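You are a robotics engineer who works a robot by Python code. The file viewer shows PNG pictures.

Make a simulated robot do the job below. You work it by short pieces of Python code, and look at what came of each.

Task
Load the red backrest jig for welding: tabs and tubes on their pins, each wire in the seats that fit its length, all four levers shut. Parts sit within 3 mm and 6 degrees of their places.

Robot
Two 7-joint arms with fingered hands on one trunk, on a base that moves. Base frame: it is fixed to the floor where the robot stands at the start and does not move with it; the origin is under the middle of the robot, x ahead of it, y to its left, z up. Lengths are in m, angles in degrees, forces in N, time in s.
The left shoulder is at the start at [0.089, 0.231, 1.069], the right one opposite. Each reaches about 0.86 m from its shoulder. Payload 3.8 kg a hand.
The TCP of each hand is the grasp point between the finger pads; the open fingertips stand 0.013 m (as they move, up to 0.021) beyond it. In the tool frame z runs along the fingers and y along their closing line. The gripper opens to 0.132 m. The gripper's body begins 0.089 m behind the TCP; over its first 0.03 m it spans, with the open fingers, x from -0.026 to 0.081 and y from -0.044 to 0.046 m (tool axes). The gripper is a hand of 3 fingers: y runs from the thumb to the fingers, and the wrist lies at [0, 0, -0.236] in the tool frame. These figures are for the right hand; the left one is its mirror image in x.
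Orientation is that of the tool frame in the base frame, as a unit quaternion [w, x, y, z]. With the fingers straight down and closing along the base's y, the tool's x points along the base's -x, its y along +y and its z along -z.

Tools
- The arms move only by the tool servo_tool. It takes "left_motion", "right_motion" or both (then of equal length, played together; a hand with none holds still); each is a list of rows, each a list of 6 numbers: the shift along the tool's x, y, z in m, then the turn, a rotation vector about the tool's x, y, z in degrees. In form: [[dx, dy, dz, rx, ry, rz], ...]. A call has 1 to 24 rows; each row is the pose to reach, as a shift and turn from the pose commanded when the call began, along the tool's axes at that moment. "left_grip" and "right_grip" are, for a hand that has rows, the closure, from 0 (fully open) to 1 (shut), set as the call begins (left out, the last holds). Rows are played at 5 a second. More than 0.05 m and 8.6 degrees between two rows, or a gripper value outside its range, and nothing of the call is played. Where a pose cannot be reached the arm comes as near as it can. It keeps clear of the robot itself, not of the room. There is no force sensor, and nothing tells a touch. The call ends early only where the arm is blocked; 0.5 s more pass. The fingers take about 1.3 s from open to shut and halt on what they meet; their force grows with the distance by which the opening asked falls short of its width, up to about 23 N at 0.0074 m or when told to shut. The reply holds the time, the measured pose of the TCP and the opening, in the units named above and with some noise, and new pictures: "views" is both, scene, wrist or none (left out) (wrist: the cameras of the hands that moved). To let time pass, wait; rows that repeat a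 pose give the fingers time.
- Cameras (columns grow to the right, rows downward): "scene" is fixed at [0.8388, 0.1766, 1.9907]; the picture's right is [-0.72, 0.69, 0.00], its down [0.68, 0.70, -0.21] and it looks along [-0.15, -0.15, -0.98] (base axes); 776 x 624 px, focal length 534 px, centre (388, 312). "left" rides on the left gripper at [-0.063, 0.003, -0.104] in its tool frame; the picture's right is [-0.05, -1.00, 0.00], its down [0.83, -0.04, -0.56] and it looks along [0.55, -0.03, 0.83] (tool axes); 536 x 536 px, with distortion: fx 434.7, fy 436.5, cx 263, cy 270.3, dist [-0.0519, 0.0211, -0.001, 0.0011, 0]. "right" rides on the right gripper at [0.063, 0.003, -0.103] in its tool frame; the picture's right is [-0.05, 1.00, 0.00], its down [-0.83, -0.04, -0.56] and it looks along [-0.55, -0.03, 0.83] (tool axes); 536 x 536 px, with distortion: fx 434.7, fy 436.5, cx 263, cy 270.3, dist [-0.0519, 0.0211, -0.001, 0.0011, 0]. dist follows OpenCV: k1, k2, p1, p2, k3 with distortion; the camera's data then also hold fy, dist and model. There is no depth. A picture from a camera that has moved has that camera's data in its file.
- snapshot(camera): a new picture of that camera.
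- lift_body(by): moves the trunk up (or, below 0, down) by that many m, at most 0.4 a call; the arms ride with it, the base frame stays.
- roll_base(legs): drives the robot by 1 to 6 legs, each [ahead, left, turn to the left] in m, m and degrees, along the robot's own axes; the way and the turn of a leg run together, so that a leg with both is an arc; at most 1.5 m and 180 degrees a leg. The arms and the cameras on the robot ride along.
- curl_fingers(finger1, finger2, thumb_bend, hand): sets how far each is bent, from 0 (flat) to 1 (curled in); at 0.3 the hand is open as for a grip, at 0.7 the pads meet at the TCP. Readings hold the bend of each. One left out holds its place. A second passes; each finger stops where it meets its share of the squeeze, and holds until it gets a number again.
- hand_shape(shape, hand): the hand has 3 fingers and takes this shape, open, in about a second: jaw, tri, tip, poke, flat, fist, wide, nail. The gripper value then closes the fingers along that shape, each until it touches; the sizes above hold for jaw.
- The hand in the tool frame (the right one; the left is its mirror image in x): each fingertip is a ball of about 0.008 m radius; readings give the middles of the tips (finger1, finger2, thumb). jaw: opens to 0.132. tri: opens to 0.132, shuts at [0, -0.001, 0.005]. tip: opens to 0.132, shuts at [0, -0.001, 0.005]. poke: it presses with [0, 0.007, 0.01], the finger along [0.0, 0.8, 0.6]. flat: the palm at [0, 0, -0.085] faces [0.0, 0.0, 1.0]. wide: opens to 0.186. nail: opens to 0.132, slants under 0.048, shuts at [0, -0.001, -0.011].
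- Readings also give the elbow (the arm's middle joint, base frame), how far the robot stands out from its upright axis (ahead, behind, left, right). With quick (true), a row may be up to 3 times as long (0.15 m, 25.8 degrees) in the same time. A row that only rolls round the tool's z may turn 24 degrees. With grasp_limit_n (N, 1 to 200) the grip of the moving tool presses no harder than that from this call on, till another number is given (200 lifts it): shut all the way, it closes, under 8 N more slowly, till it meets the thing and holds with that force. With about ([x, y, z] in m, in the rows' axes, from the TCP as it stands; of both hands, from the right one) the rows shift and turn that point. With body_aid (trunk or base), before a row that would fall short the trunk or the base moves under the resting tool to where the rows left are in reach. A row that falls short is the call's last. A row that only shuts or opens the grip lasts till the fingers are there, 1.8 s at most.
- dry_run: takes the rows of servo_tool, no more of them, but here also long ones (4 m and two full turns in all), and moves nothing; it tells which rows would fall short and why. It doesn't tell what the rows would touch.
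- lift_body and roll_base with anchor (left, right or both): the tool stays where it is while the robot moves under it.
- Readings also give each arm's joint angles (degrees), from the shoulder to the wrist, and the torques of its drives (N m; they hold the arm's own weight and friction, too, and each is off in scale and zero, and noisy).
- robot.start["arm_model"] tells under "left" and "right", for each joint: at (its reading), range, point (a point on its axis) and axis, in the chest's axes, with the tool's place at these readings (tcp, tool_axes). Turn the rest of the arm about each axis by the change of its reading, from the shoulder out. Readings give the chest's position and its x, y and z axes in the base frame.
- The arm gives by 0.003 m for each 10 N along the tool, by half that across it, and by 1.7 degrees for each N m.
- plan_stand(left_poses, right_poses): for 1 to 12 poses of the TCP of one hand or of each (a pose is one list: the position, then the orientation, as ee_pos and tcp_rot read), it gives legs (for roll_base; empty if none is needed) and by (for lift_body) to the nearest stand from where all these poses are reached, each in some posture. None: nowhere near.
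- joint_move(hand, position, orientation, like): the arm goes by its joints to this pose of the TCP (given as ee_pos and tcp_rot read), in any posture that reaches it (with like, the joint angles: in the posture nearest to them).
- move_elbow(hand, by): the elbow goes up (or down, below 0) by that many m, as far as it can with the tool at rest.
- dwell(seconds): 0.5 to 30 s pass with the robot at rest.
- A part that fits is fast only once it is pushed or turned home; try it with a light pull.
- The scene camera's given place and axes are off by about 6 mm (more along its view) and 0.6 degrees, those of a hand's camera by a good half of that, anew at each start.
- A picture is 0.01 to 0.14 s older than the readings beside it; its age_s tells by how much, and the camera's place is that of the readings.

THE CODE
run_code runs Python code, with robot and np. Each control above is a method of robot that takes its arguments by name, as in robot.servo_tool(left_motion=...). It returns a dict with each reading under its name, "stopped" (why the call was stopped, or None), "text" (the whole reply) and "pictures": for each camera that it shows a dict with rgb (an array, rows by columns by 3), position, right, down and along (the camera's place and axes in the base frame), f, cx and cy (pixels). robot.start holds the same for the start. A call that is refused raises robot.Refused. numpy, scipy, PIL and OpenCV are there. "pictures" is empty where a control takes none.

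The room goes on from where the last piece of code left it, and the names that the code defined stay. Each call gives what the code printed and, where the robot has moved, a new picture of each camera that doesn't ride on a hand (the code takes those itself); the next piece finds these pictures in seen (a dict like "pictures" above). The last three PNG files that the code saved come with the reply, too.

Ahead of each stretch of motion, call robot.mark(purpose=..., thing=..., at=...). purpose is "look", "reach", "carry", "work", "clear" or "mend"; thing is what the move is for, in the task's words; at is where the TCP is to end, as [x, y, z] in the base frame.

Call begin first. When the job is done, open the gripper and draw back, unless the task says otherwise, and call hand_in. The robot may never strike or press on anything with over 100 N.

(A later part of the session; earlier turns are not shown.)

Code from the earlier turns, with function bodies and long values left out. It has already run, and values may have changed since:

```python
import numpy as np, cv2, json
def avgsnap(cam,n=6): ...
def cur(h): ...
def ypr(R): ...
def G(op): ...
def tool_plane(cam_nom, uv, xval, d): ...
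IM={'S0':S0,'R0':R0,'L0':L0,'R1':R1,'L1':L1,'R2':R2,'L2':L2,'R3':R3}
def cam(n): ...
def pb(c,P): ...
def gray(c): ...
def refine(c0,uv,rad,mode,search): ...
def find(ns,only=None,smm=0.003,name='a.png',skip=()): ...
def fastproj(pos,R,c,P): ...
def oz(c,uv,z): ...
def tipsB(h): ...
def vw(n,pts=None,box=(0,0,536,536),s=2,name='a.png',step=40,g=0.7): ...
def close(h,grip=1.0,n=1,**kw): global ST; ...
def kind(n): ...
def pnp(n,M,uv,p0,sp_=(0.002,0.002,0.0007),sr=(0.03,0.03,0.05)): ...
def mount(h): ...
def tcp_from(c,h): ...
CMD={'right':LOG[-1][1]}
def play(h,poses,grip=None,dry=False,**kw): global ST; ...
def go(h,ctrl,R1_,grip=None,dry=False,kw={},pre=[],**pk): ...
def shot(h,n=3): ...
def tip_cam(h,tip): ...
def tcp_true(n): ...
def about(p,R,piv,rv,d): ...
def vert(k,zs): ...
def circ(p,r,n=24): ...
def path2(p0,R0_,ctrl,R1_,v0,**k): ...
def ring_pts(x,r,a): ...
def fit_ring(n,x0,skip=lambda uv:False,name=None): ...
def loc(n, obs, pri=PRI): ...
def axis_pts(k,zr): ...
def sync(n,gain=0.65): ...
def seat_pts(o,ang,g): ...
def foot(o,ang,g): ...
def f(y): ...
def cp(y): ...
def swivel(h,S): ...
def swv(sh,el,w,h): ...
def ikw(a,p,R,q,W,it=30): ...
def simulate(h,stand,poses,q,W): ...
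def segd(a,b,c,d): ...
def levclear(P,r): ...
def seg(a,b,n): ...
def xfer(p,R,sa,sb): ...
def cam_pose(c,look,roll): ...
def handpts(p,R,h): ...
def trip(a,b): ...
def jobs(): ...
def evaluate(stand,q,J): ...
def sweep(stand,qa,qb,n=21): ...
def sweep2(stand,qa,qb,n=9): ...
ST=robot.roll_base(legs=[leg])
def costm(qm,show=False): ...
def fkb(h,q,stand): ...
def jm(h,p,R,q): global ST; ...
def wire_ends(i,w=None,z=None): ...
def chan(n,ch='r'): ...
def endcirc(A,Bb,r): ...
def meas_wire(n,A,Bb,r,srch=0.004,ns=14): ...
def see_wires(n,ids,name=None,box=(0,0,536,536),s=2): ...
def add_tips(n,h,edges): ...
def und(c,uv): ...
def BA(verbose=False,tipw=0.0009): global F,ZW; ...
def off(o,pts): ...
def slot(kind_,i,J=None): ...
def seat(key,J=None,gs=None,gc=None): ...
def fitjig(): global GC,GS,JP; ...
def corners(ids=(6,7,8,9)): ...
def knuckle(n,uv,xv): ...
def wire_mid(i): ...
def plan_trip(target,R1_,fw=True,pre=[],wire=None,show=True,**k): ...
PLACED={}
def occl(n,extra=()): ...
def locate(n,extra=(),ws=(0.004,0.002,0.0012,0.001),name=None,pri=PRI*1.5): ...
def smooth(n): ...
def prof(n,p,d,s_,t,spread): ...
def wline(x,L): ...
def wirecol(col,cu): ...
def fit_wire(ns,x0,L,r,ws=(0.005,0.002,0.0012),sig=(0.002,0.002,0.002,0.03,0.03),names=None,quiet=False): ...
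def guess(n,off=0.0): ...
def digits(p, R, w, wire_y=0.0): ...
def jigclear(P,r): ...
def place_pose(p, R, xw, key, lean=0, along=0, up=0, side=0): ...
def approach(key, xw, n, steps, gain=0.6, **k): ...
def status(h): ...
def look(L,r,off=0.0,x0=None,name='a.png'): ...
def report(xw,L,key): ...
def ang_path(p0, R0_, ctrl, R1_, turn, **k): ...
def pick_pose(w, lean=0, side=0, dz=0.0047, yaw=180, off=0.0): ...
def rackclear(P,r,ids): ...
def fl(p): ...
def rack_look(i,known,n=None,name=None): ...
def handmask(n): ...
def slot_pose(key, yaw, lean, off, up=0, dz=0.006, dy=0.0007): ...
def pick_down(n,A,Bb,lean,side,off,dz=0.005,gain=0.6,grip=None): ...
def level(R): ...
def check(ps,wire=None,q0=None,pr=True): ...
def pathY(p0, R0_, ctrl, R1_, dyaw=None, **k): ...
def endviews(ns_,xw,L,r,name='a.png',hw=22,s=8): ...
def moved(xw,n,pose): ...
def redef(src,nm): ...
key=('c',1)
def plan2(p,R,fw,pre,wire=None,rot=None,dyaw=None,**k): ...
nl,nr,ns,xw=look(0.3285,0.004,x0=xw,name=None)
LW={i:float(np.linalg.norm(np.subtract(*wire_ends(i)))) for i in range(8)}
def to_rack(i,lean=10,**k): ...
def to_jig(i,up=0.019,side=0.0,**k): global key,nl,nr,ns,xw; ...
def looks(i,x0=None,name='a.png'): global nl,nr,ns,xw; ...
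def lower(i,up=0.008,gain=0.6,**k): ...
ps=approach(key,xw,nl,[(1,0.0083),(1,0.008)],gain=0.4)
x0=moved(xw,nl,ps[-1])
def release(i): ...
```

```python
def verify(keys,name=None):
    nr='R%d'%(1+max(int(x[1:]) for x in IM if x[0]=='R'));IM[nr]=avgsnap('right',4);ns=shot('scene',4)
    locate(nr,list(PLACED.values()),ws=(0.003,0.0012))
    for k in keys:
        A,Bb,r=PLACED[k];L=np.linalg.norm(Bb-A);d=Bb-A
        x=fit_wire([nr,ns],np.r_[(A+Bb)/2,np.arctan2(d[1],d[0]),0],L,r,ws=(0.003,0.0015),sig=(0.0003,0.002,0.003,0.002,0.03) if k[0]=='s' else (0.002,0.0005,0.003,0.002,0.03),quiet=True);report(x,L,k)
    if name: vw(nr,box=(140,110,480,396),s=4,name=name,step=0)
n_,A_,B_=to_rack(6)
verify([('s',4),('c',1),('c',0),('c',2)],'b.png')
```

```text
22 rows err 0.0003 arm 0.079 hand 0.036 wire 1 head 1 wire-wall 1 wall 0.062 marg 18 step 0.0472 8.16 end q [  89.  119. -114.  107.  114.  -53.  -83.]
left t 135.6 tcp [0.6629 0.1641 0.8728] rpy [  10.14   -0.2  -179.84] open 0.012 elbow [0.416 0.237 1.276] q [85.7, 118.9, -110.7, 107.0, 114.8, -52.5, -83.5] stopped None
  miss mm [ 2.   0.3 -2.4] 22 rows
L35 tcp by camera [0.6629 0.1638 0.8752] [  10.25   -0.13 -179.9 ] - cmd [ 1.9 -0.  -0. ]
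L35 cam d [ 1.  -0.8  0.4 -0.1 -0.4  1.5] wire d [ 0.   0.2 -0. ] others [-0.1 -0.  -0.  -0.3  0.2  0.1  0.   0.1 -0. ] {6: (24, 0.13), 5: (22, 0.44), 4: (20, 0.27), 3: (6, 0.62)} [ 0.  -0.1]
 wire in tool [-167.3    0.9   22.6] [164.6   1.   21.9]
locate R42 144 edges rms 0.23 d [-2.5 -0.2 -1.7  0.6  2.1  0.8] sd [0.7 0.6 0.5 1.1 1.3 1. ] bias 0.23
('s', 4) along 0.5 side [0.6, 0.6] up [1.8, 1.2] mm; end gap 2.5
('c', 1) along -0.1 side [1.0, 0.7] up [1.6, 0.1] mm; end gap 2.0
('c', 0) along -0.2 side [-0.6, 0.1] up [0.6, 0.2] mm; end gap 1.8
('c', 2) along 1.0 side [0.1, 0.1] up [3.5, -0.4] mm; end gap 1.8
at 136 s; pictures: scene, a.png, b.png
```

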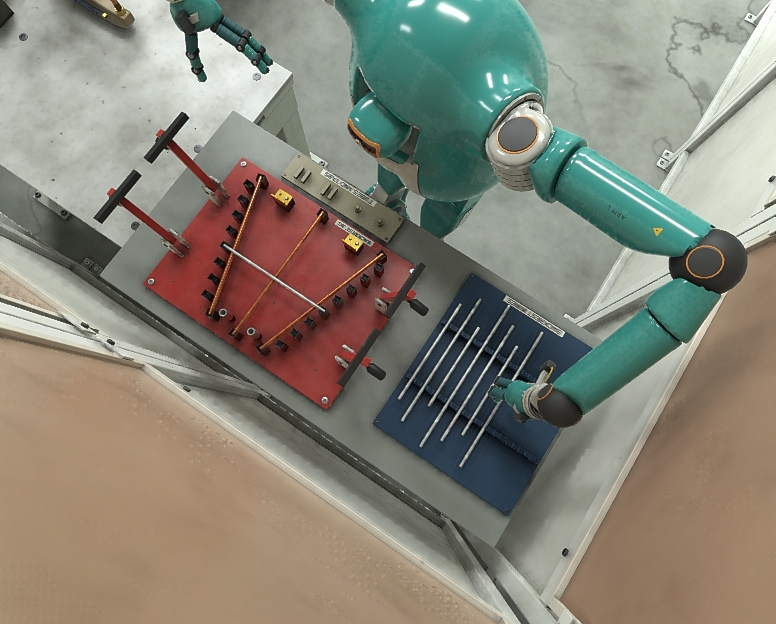

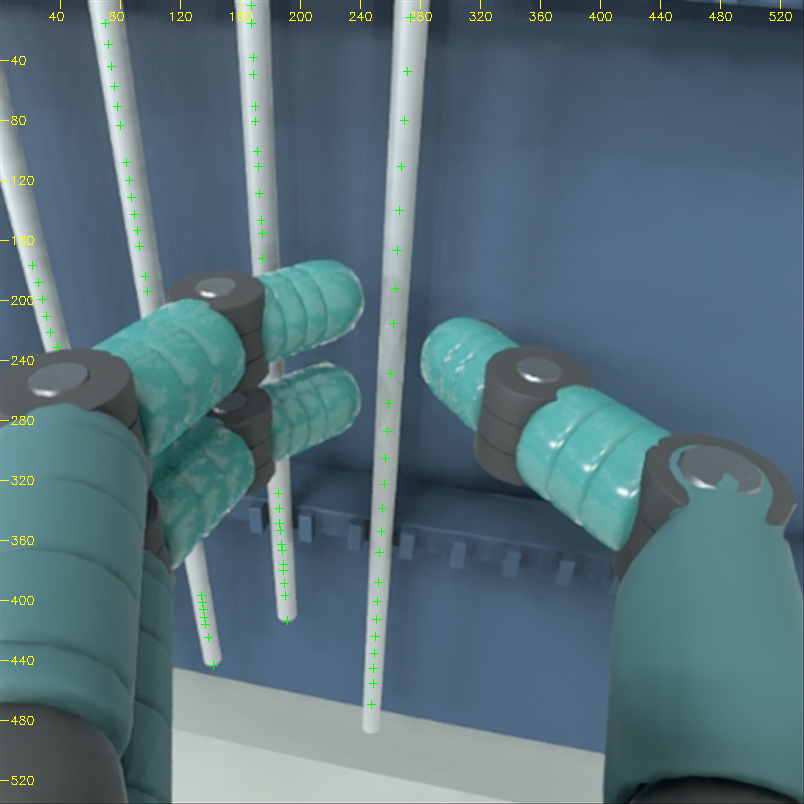

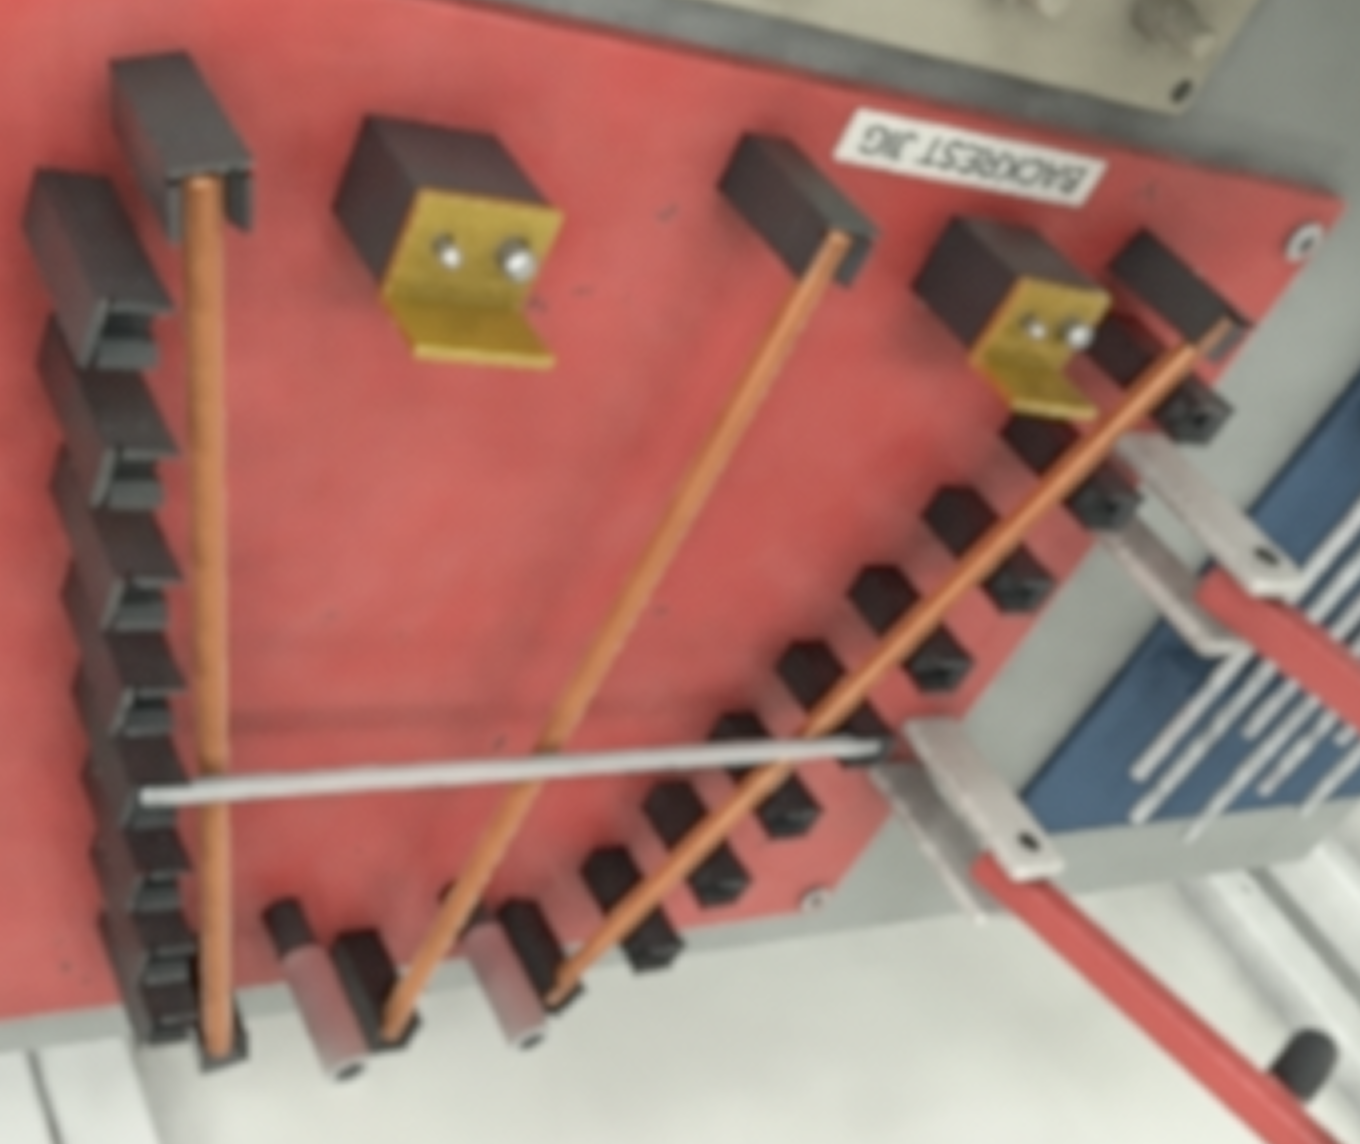

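```python
pick_down(n_,A_,B_,10,0.0006,0.0,dz=0.003)
n_,A_,B_=rack_look(6,[5,4,3],None,'a.png')
```

```text
lag [ 1.4  0.7 -0.9] move [ -1.4  -3.8 -18.8] [ 0.22 -0.11  0.01]
left t 136.5 tcp [0.6594 0.1577 0.8554] rpy [  10.02   -0.19 -179.84] open 0.012 elbow [0.427 0.236 1.273] q [84.1, 117.0, -112.3, 107.4, 114.3, -48.6, -82.7] stopped None
  miss mm [-1.6 -3.  -0.1] 4 rows
L36 tcp by camera [0.6587 0.1575 0.8556] [  10.21   -0.08 -179.85] - cmd [-2.2 -3.3  0.1]
L36 cam d [ 1.6  1.1 -0.  -0.9 -0.4  1.2] wire d [-0.1  0.3 -0. ] others [-0.1  0.1 -0.1 -0.2  0.1  0.   0.   0.   0. ] {6: (22, 0.12), 5: (23, 0.59), 4: (13, 0.28)} [0.1]
 wire in tool [-164.6   -1.2    3.3] [167.3  -1.    3.3]
at 137 s; pictures: scene, a.png
```

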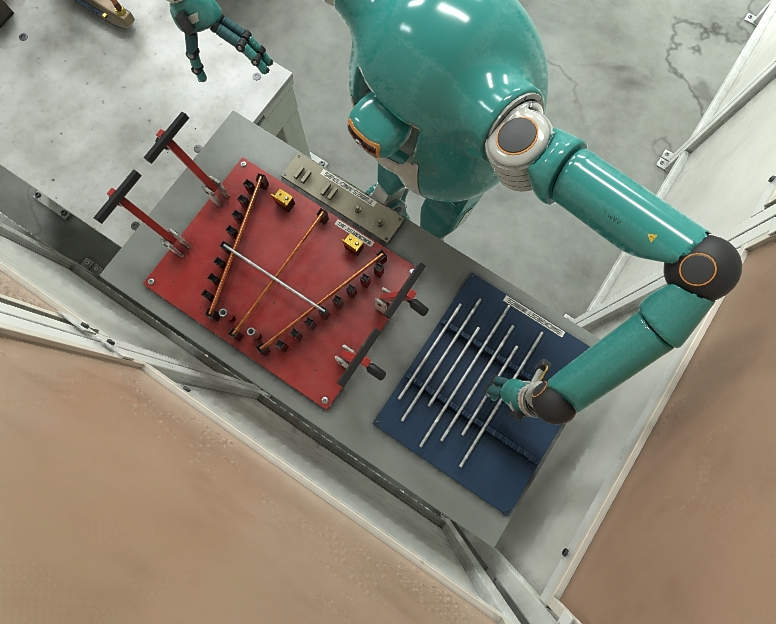

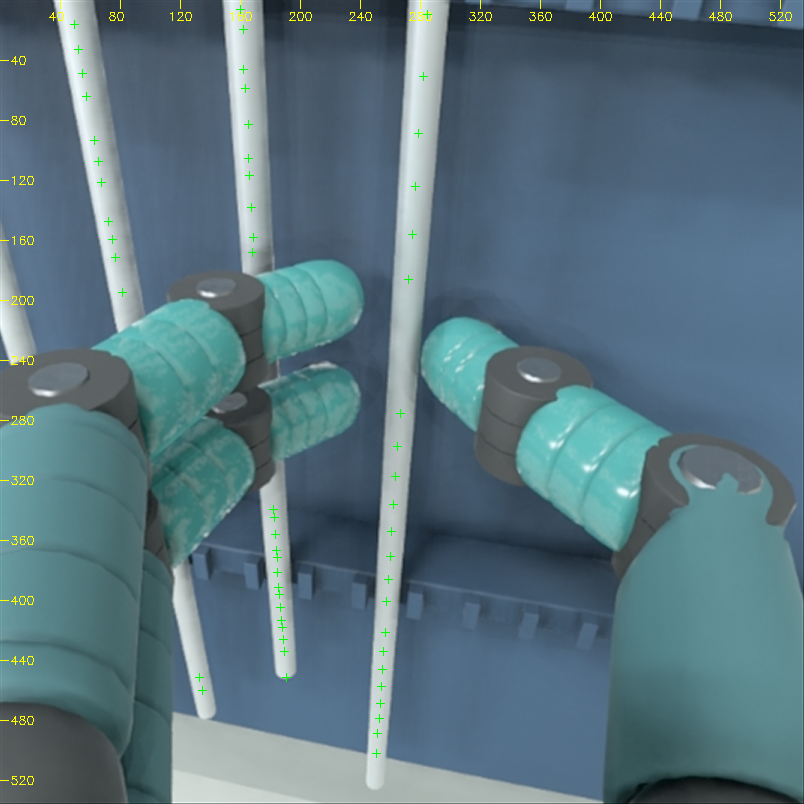

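```python
close('left',1.0,2,grasp_limit_n=7)
print(ST['left_bend'])
n_,A_,B_=rack_look(6,[5,4,3],None,None)
vw(n_,box=(100,100,420,536),s=2.4,name='b.png')
```

```text
left t 137.7 tcp [0.6596 0.1578 0.8552] rpy [  10.02   -0.19 -179.84] open 0.0023 elbow [0.427 0.236 1.273] q [84.1, 117.0, -112.3, 107.4, 114.3, -48.6, -82.7] stopped None
 tips [[-0.0111, 0.0091, 0.0048], [0.0117, 0.0081, 0.0053], [-0.0007, -0.0095, 0.0042]]
[0.69, 0.69, 0.69]
L37 tcp by camera [0.6589 0.1575 0.8555] [  10.21   -0.04 -179.86] - cmd [-2.1 -3.2 -0. ]
L37 cam d [ 1.9  1.  -0.2 -0.7 -0.3  0.9] wire d [-2.4 -1.6  0. ] others [-0.1  0.2 -0.1 -0.1  0.   0.   0.   0.   0. ] {6: (20, 0.09), 5: (22, 0.63), 4: (15, 0.43)} [0.1]
 wire in tool [-164.6    1.5    3.6] [167.3   1.3   3.6]
at 138 s; pictures: scene, b.png
```

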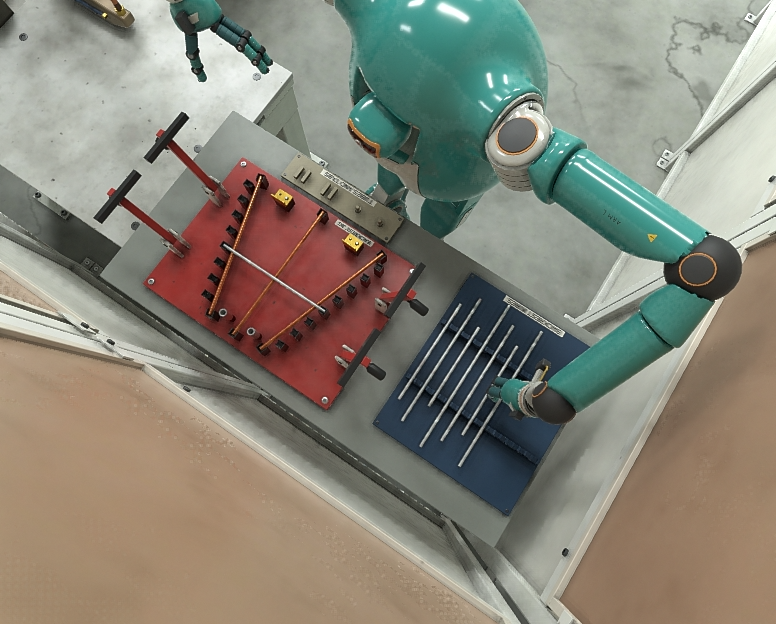

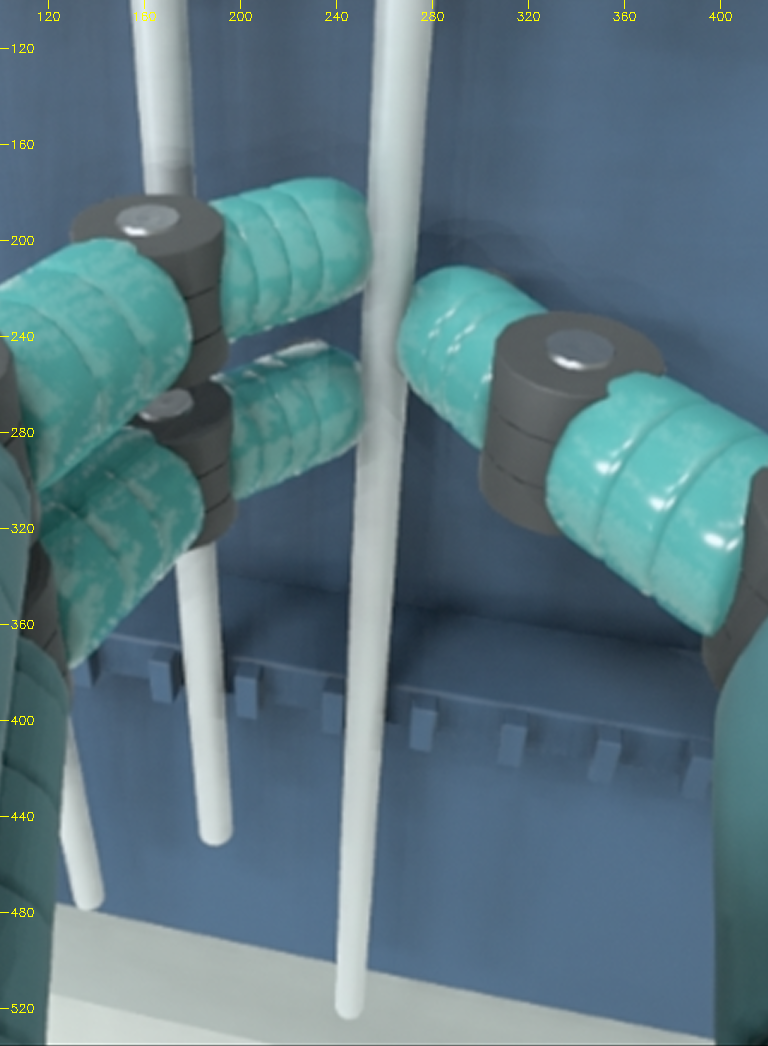

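```python
to_jig(6,up=0.021)
```

```text
23 rows err 0.0003 arm 0.093 hand 0.037 wire 0.034 head 0.112 wire-wall 0.2 wall 0.064 marg 19 step 0.0489 8.39 end q [105.  37. -93. 105. 102. -69. 101.]
left t 142.8 tcp [ 0.6099 -0.3853  0.8972] rpy [ -7.09   0.03 -90.22] open 0.0024 elbow [ 0.673 -0.112  1.245] q [108.2, 35.8, -97.3, 104.0, 104.6, -65.5, 99.6] stopped None
  miss mm [-1.2 -2.5 -3.4] 23 rows
[[-0.0111, 0.0091, 0.0048], [0.0117, 0.0081, 0.0053], [-0.0007, -0.0095, 0.0042]]
L38 tcp by camera [ 0.6085 -0.3853  0.8969] [ -7.05  -0.03 -90.29] - cmd [-2.5 -2.5 -3.7]
L39 tcp by camera [ 0.6085 -0.3853  0.8969] [ -7.05  -0.03 -90.29] - cmd [-2.5 -2.5 -3.7]
locate L39 52 edges rms 0.4 d [ 0.8  0.5 -0.2 -2.6 -0.3 -2.5] sd [0.4 0.6 0.4 2.4 1.7 1.4] bias -0.23
locate R43 108 edges rms 0.27 d [-2.5 -0.1 -1.7  0.7  2.   0.9] sd [0.7 0.6 0.5 1.2 1.4 1.1] bias 0.2
wire [ 0.6088 -0.3826  0.8944] yaw 90.49 pitch -0.19 dL 0.5 sd [0.1 0.8 0.3] [0.05 0.16] {'L39': (41, 0.02, 0.15), 'R43': (23, -0.03, 0.21), 'S25': (2, -0.19, 0.0)} [('L39', 1, -0.0), ('R43', 0, -0.2), ('R43', 1, -0.6), ('S25', 0, 0.3)] dw 0.09
in tool [-163.8    3.2    1.9] [168.1  -0.5   4.3]
('s', 1) along 0.2 side [1.7, 4.3] up [17.5, 16.4] mm; end gap 3.0
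at 143 s; pictures: scene, a.png, b.png
```

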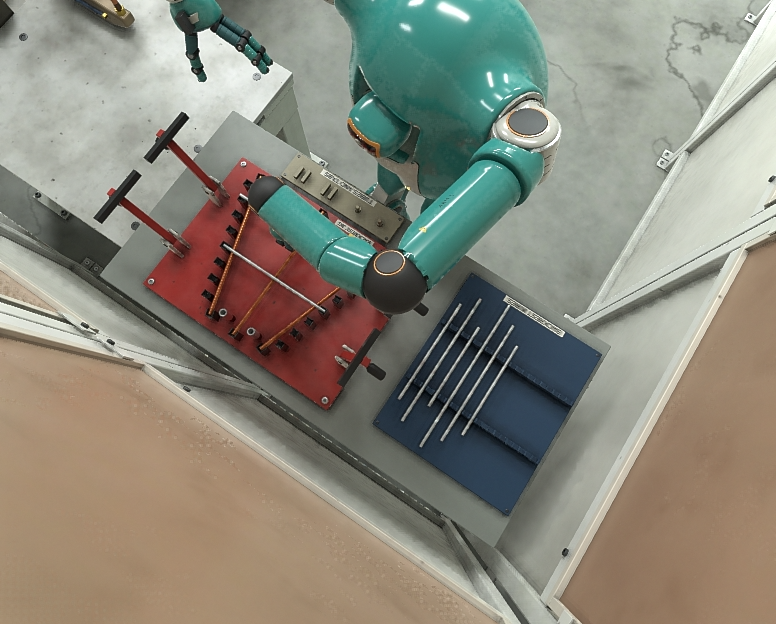

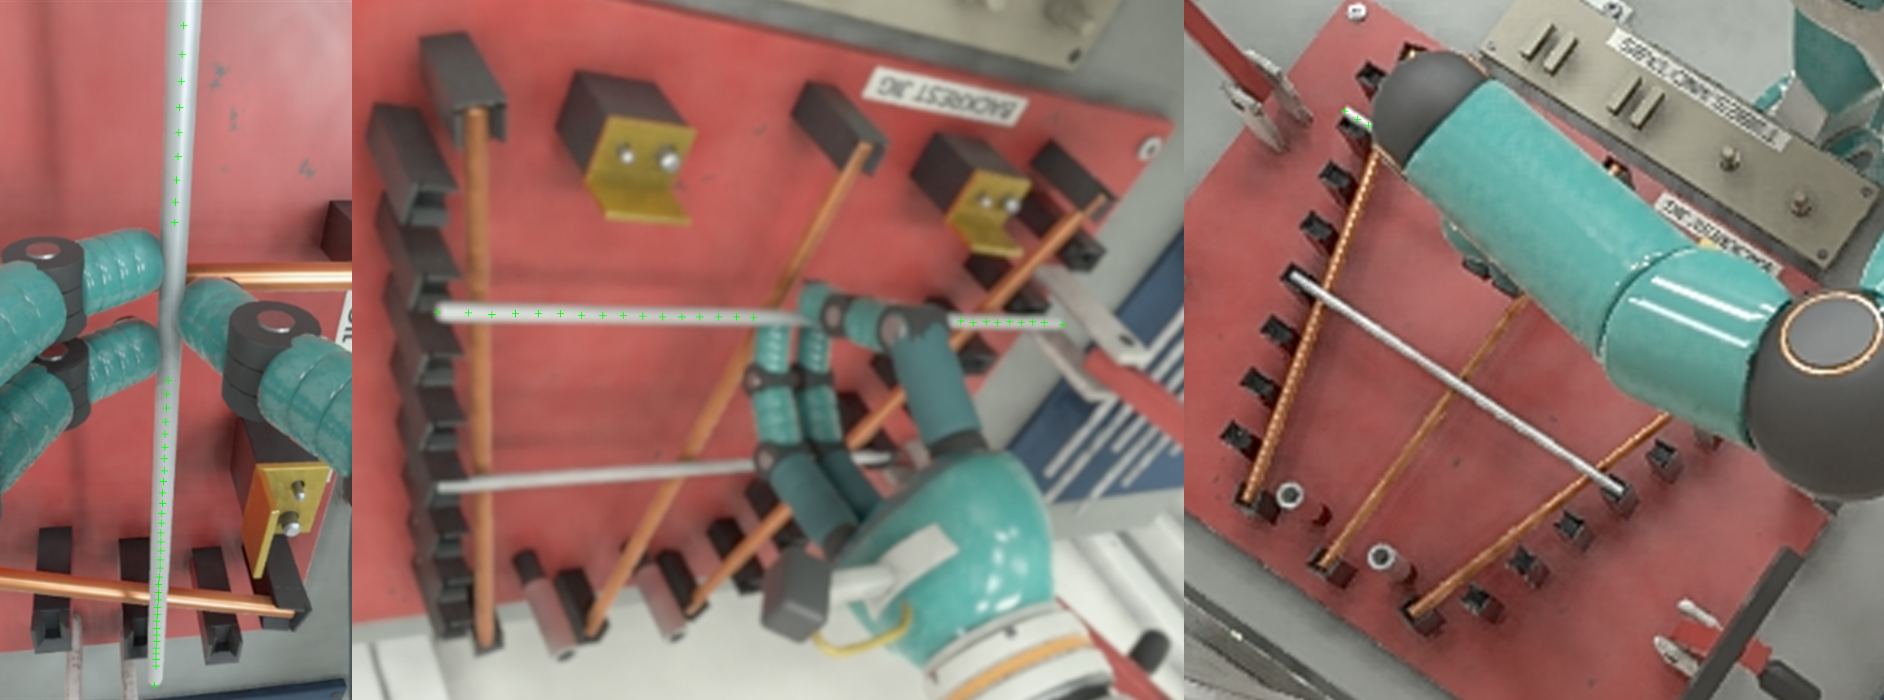

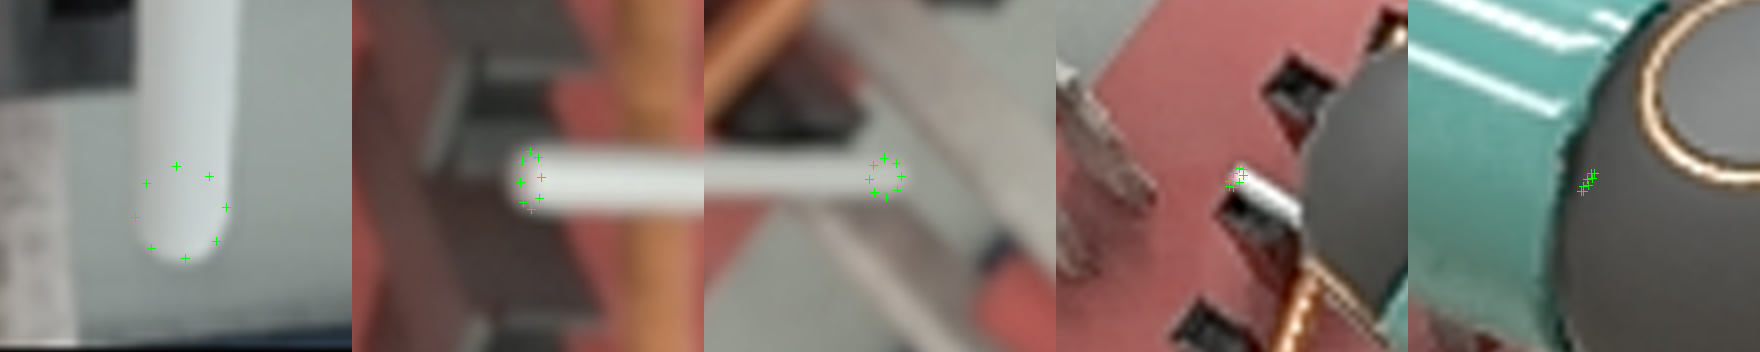

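```python
def lower(i,gain=0.6,mg=0.5,first=None,**k):
    p,R=tcp_true(nl)
    up=next(u for u in np.arange(0.002,0.012,0.0005) if jigclear(*digits(*place_pose(p,R,xw,key,up=u,**k),0.001))[0]>=mg)
    h0=xw[2]-0.8775;st=[(0.8,max(h0-0.002,0.011)),(1,(h0+2*up)/3),(1,up+0.0005),(1,up)]
    ps=approach(key,xw,nl,st,gain=gain,**k)
    print('up',round(up,4),[jigclear(*digits(p_,R_,0.001)) for p_,R_ in ps])
    x0=moved(xw,nl,ps[-1]);play('left',ps);print(ST['left_fingertips']);looks(i,x0)
lower(6)
```

```text
lag [-3.2 -1.9 -3. ] [ 0.14 -0.04 -0.2 ] move [  3.   -0.2 -16.9] [ 0.19  0.   -0.46]
up 0.005 [(9.8, ('c', 1)), (4.5, ('c', 1)), (1.0, ('c', 1)), (0.5, ('c', 1))]
left t 143.7 tcp [ 0.6106 -0.3846  0.8873] rpy [ -6.97   0.4  -90.56] open 0.0027 elbow [ 0.673 -0.114  1.238] q [107.2, 34.9, -97.9, 103.1, 103.6, -65.1, 99.3] stopped None
  miss mm [-0.2  0.4  1.6] 4 rows
[[-0.0111, 0.0091, 0.0048], [0.0117, 0.0081, 0.0053], [-0.0007, -0.0095, 0.0042]]
L40 tcp by camera [ 0.6114 -0.3856  0.8872] [ -7.01   0.48 -90.45] - cmd [ 0.6 -0.6  1.5]
locate L40 55 edges rms 0.5 d [ 2.2 -0.   0.8 -0.5 -2.3 -1. ] sd [0.6 0.4 0.3 1.6 2.5 1.3] bias -0.17
locate R44 106 edges rms 0.26 d [-2.4 -0.1 -1.7  0.7  1.8  1. ] sd [0.7 0.7 0.5 1.2 1.5 1.1] bias 0.17
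wire [ 0.6104 -0.3826  0.8841] yaw 90.55 pitch 0.52 dL 0.0 sd [0.1 0.6 0.3] [0.05 0.14] {'L40': (41, -0.01, 0.16), 'R44': (22, -0.03, 0.17), 'S26': (2, -0.31, 0.15)} [('L40', 1, -0.1), ('R44', 0, 0.1), ('R44', 1, 0.3), ('S26', 0, -0.3)] dw 0.02
in tool [-163.4    4.3    2.2] [168.5  -1.7   2.9]
('s', 1) along 0.2 side [-0.1, 2.9] up [5.1, 8.2] mm; end gap 3.0
at 144 s; pictures: scene, a.png, b.png
```

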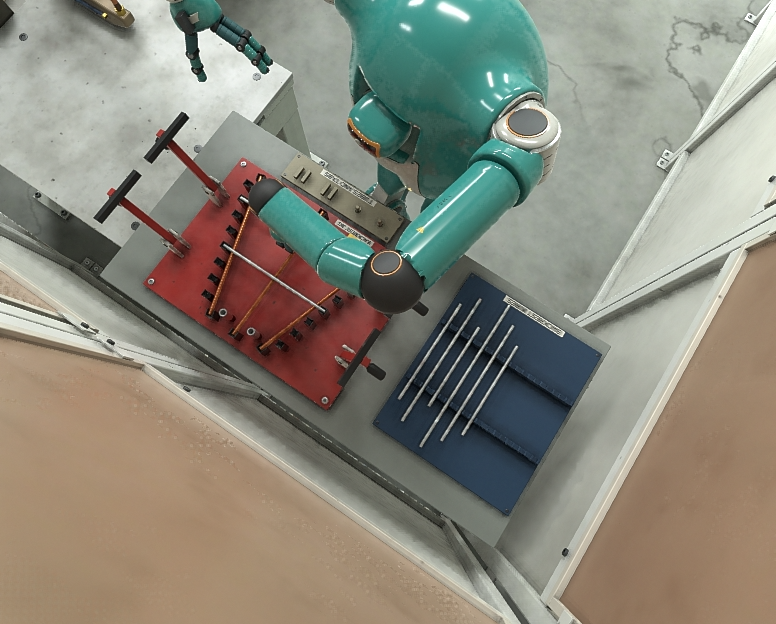

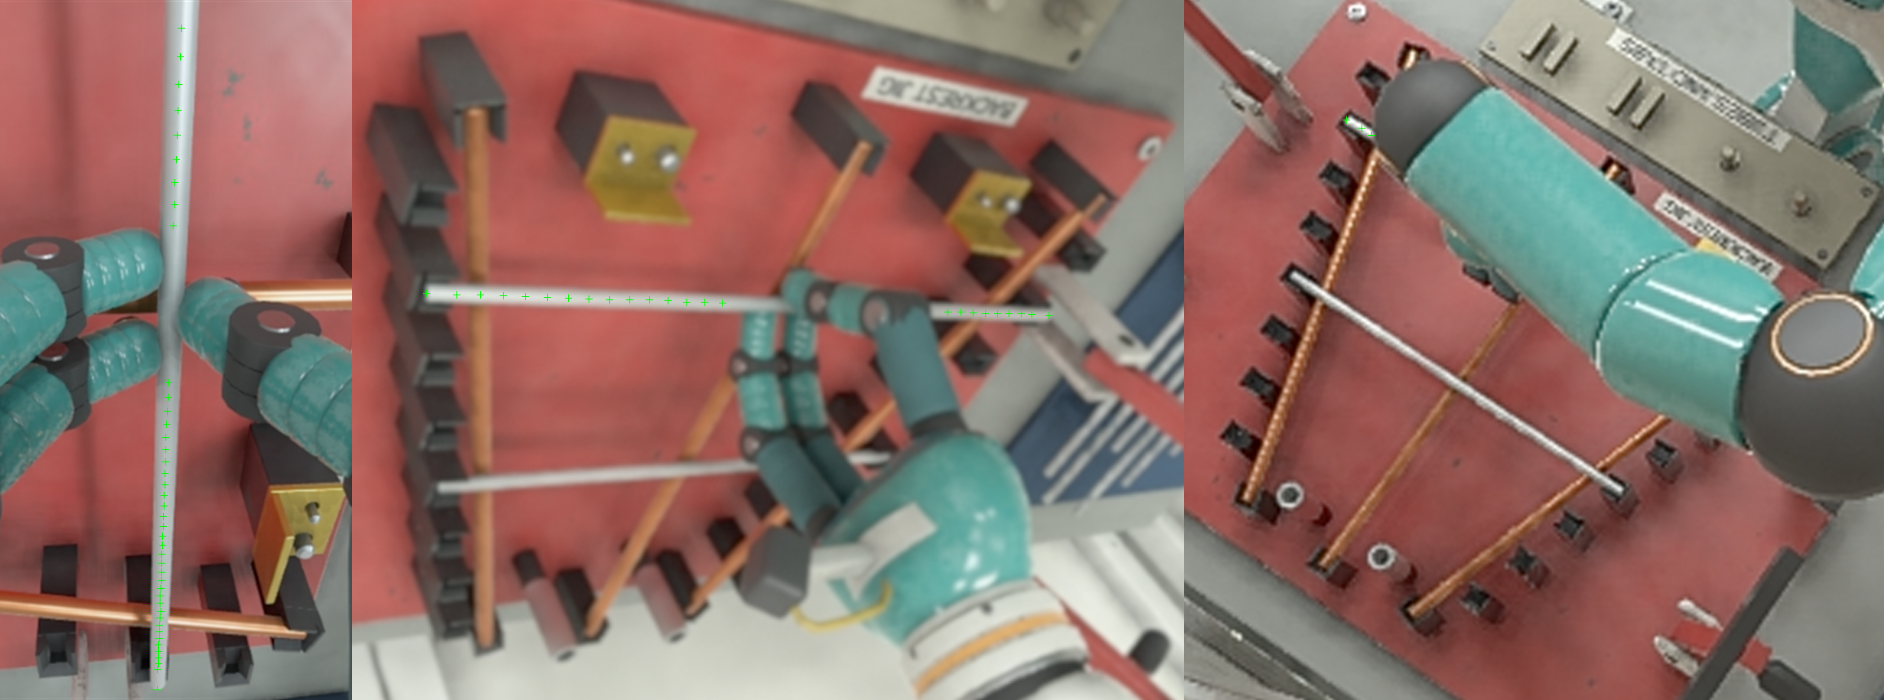

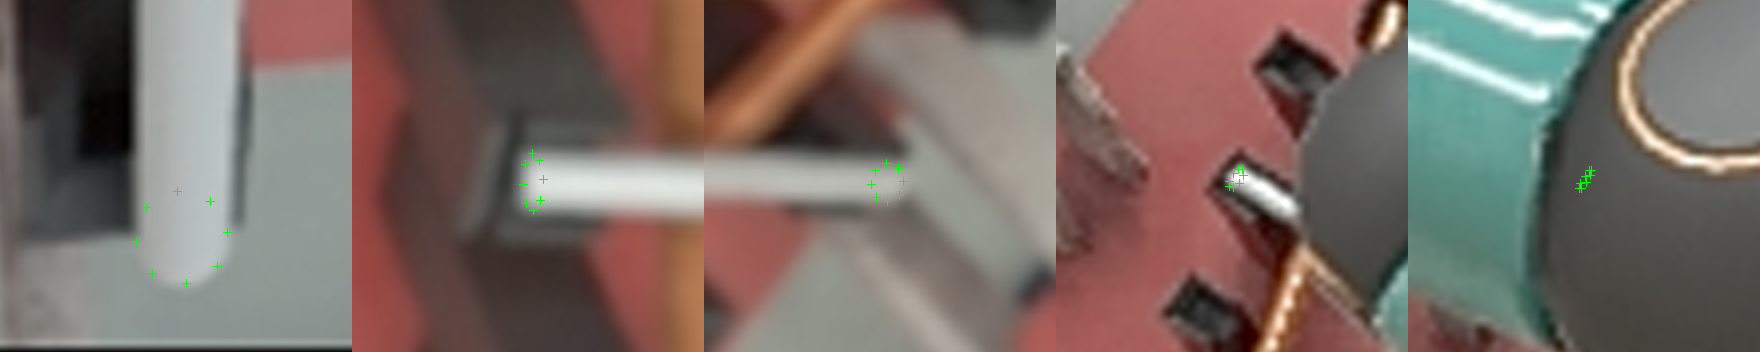

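```python
xa=xw.copy();xa[3]+=np.radians(0.2)
ps=approach(key,xa,nl,[(1,0.0055),(1,0.005)],gain=0.7)
x0=moved(xw,nl,ps[-1]);play('left',ps);print(ST['left_fingertips']);looks(6,x0)
```

```text
lag [-1.4 -0.2  1.1] [ 0.18 -0.1   0.17] move [ 1.4 -0.2 -6.6] [-0.52 -0.   -0.72]
left t 144.4 tcp [ 0.6115 -0.3867  0.8869] rpy [ -6.86  -0.15 -91.35] open 0.0029 elbow [ 0.674 -0.116  1.24 ] q [107.1, 35.0, -97.8, 103.2, 103.3, -64.9, 98.5] stopped None
  miss mm [ 0.8 -1.4  1.7] 2 rows
[[-0.0111, 0.0091, 0.0048], [0.0122, 0.0081, 0.0051], [-0.0007, -0.0095, 0.0042]]
L41 tcp by camera [ 0.612  -0.3856  0.8861] [ -6.77  -0.08 -91.33] - cmd [ 1.3 -0.2  0.9]
locate L41 57 edges rms 0.47 d [ 2.2  0.3 -0.2 -1.5 -0.8 -1.1] sd [0.4 0.4 0.3 1.8 1.8 1.2] bias -0.19
locate R45 109 edges rms 0.31 d [-2.7 -0.  -1.8  1.   2.   1.3] sd [0.8 0.7 0.5 1.3 1.5 1.1] bias 0.19
wire [ 0.6109 -0.3827  0.8838] yaw 90.08 pitch 0.13 dL -0.1 sd [0.1 0.6 0.3] [0.05 0.14] {'L41': (40, -0.01, 0.14), 'R45': (22, -0.05, 0.15), 'S27': (2, -1.09, 0.17)} [('L41', 1, -0.1), ('R45', 0, 0.1), ('R45', 1, 0.4), ('S27', 0, -0.0)] dw 0.06
in tool [-163.2    5.2    2.7] [168.5  -2.9   2.9]
('s', 1) along 0.1 side [0.7, 1.1] up [6.0, 6.7] mm; end gap 3.0
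at 144 s; pictures: scene, a.png, b.png
```

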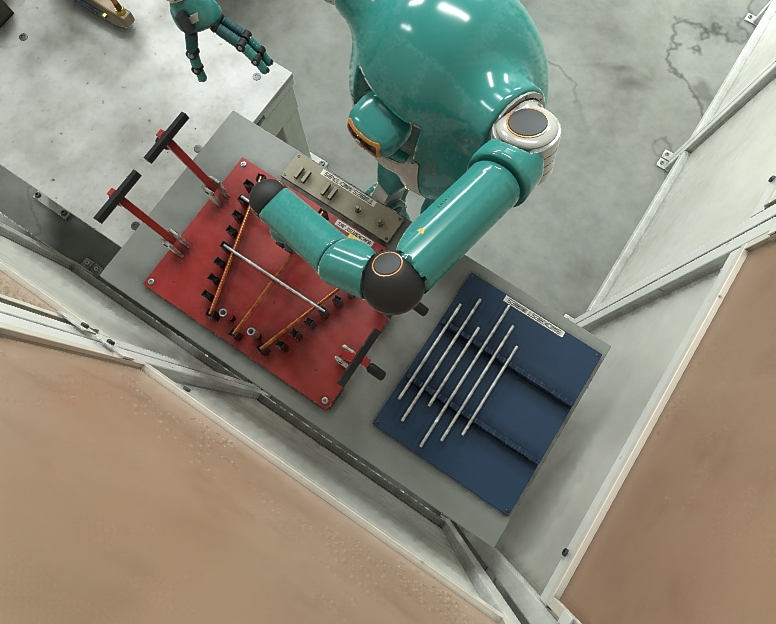

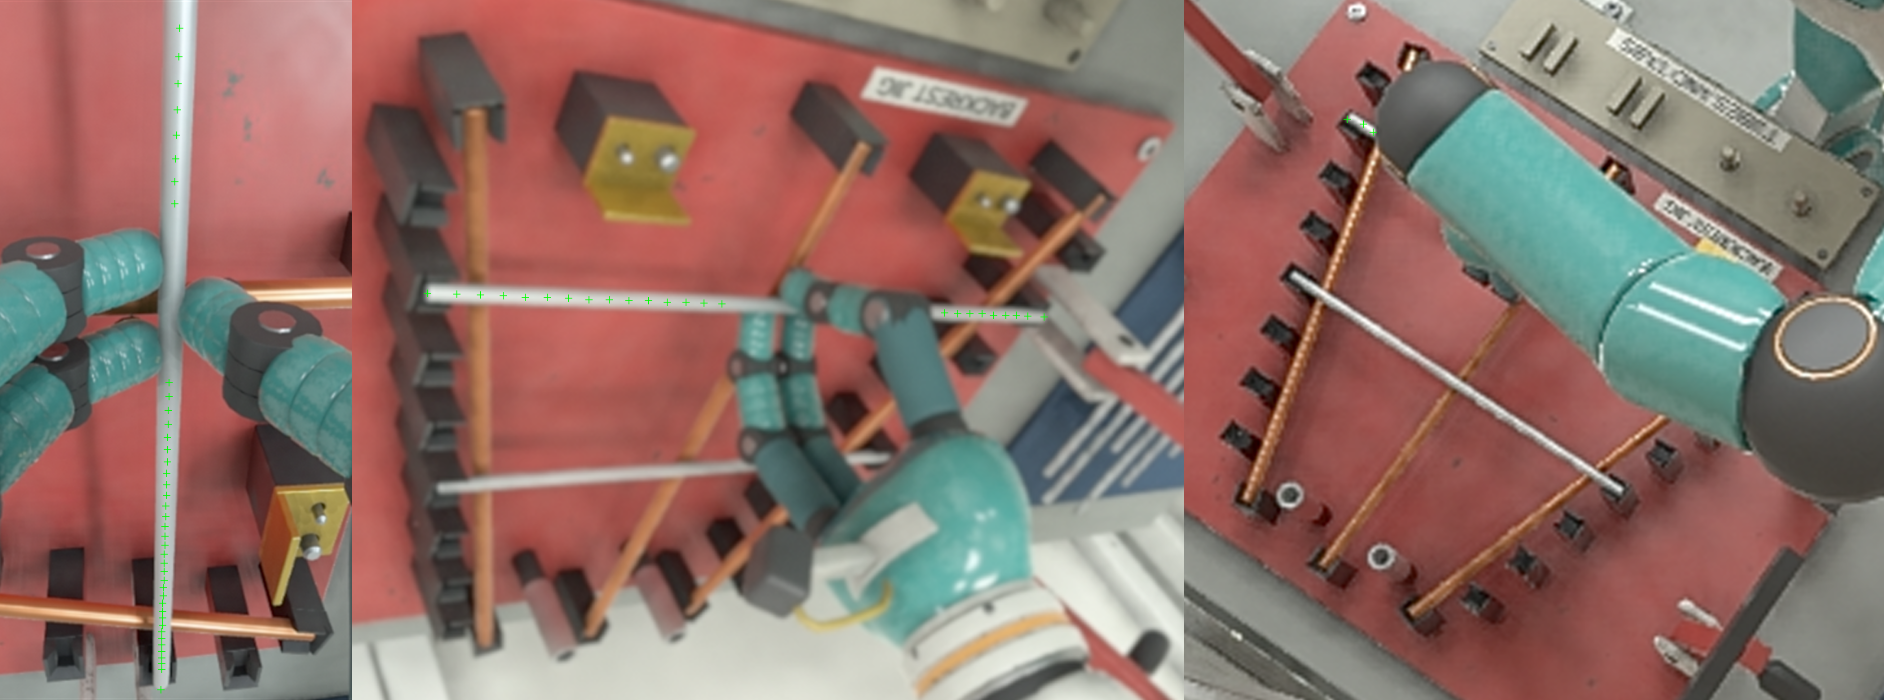

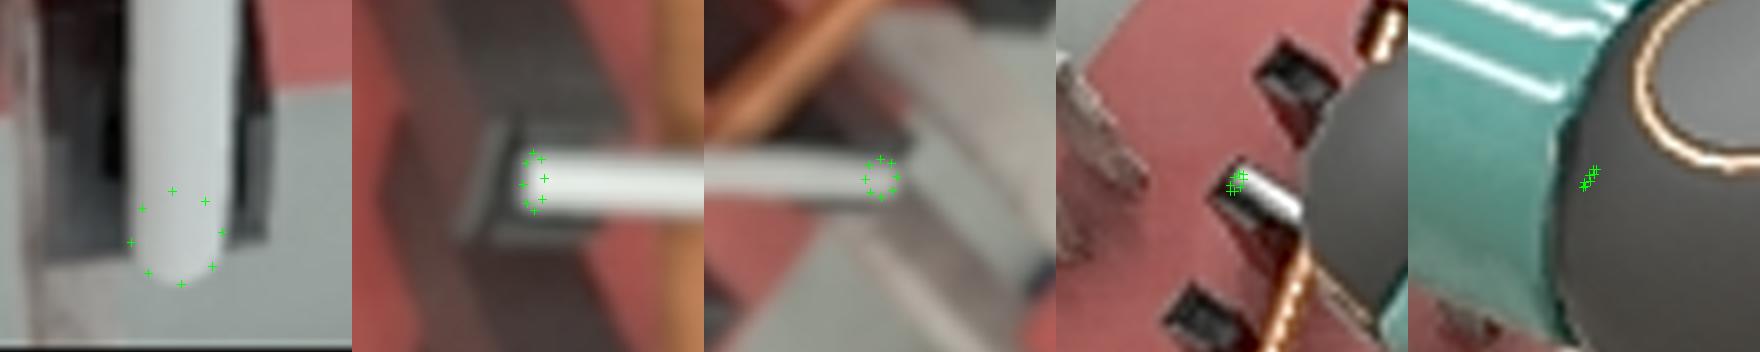

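```python
release(6)
```

```text
left t 145.7 tcp [ 0.6121 -0.3859  0.8874] rpy [ -6.86  -0.15 -91.35] open 0.0128 elbow [ 0.674 -0.116  1.24 ] q [107.0, 35.1, -97.8, 103.2, 103.2, -64.9, 98.5] stopped None
 tips [[-0.0115, 0.0139, 0.0051], [0.0118, 0.0138, 0.0042], [-0.0003, -0.015, 0.0046]]
L42 tcp by camera [ 0.6122 -0.3846  0.8857] [ -6.7    0.02 -91.33] - cmd [1.5 0.7 0.5]
locate L42 64 edges rms 0.42 d [ 1.5 -0.3 -0.3 -1.1 -1.2 -0.8] sd [0.5 0.4 0.3 1.7 2.  1.2] bias -0.17
locate R46 112 edges rms 0.3 d [-2.5 -0.1 -1.7  0.9  2.   1. ] sd [0.7 0.7 0.5 1.2 1.4 1.1] bias 0.18
wire [ 0.6117 -0.382   0.8779] yaw 90.03 pitch -0.04 dL 0.1 sd [0.1 0.6 0.3] [0.06 0.15] {'L42': (47, 0.01, 0.15), 'R46': (23, -0.01, 0.24), 'S28': (2, -0.42, 0.25)} [('L42', 1, 0.1), ('R46', 0, 0.1), ('R46', 1, -0.4), ('S28', 0, -0.5)] dw 0.03
in tool [-162.9    5.5    7.1] [168.8  -2.2   8.8]
('s', 1) along 0.8 side [0.1, 0.1] up [0.5, 0.3] mm; end gap 3.0
at 146 s; pictures: scene, a.png, b.png
```

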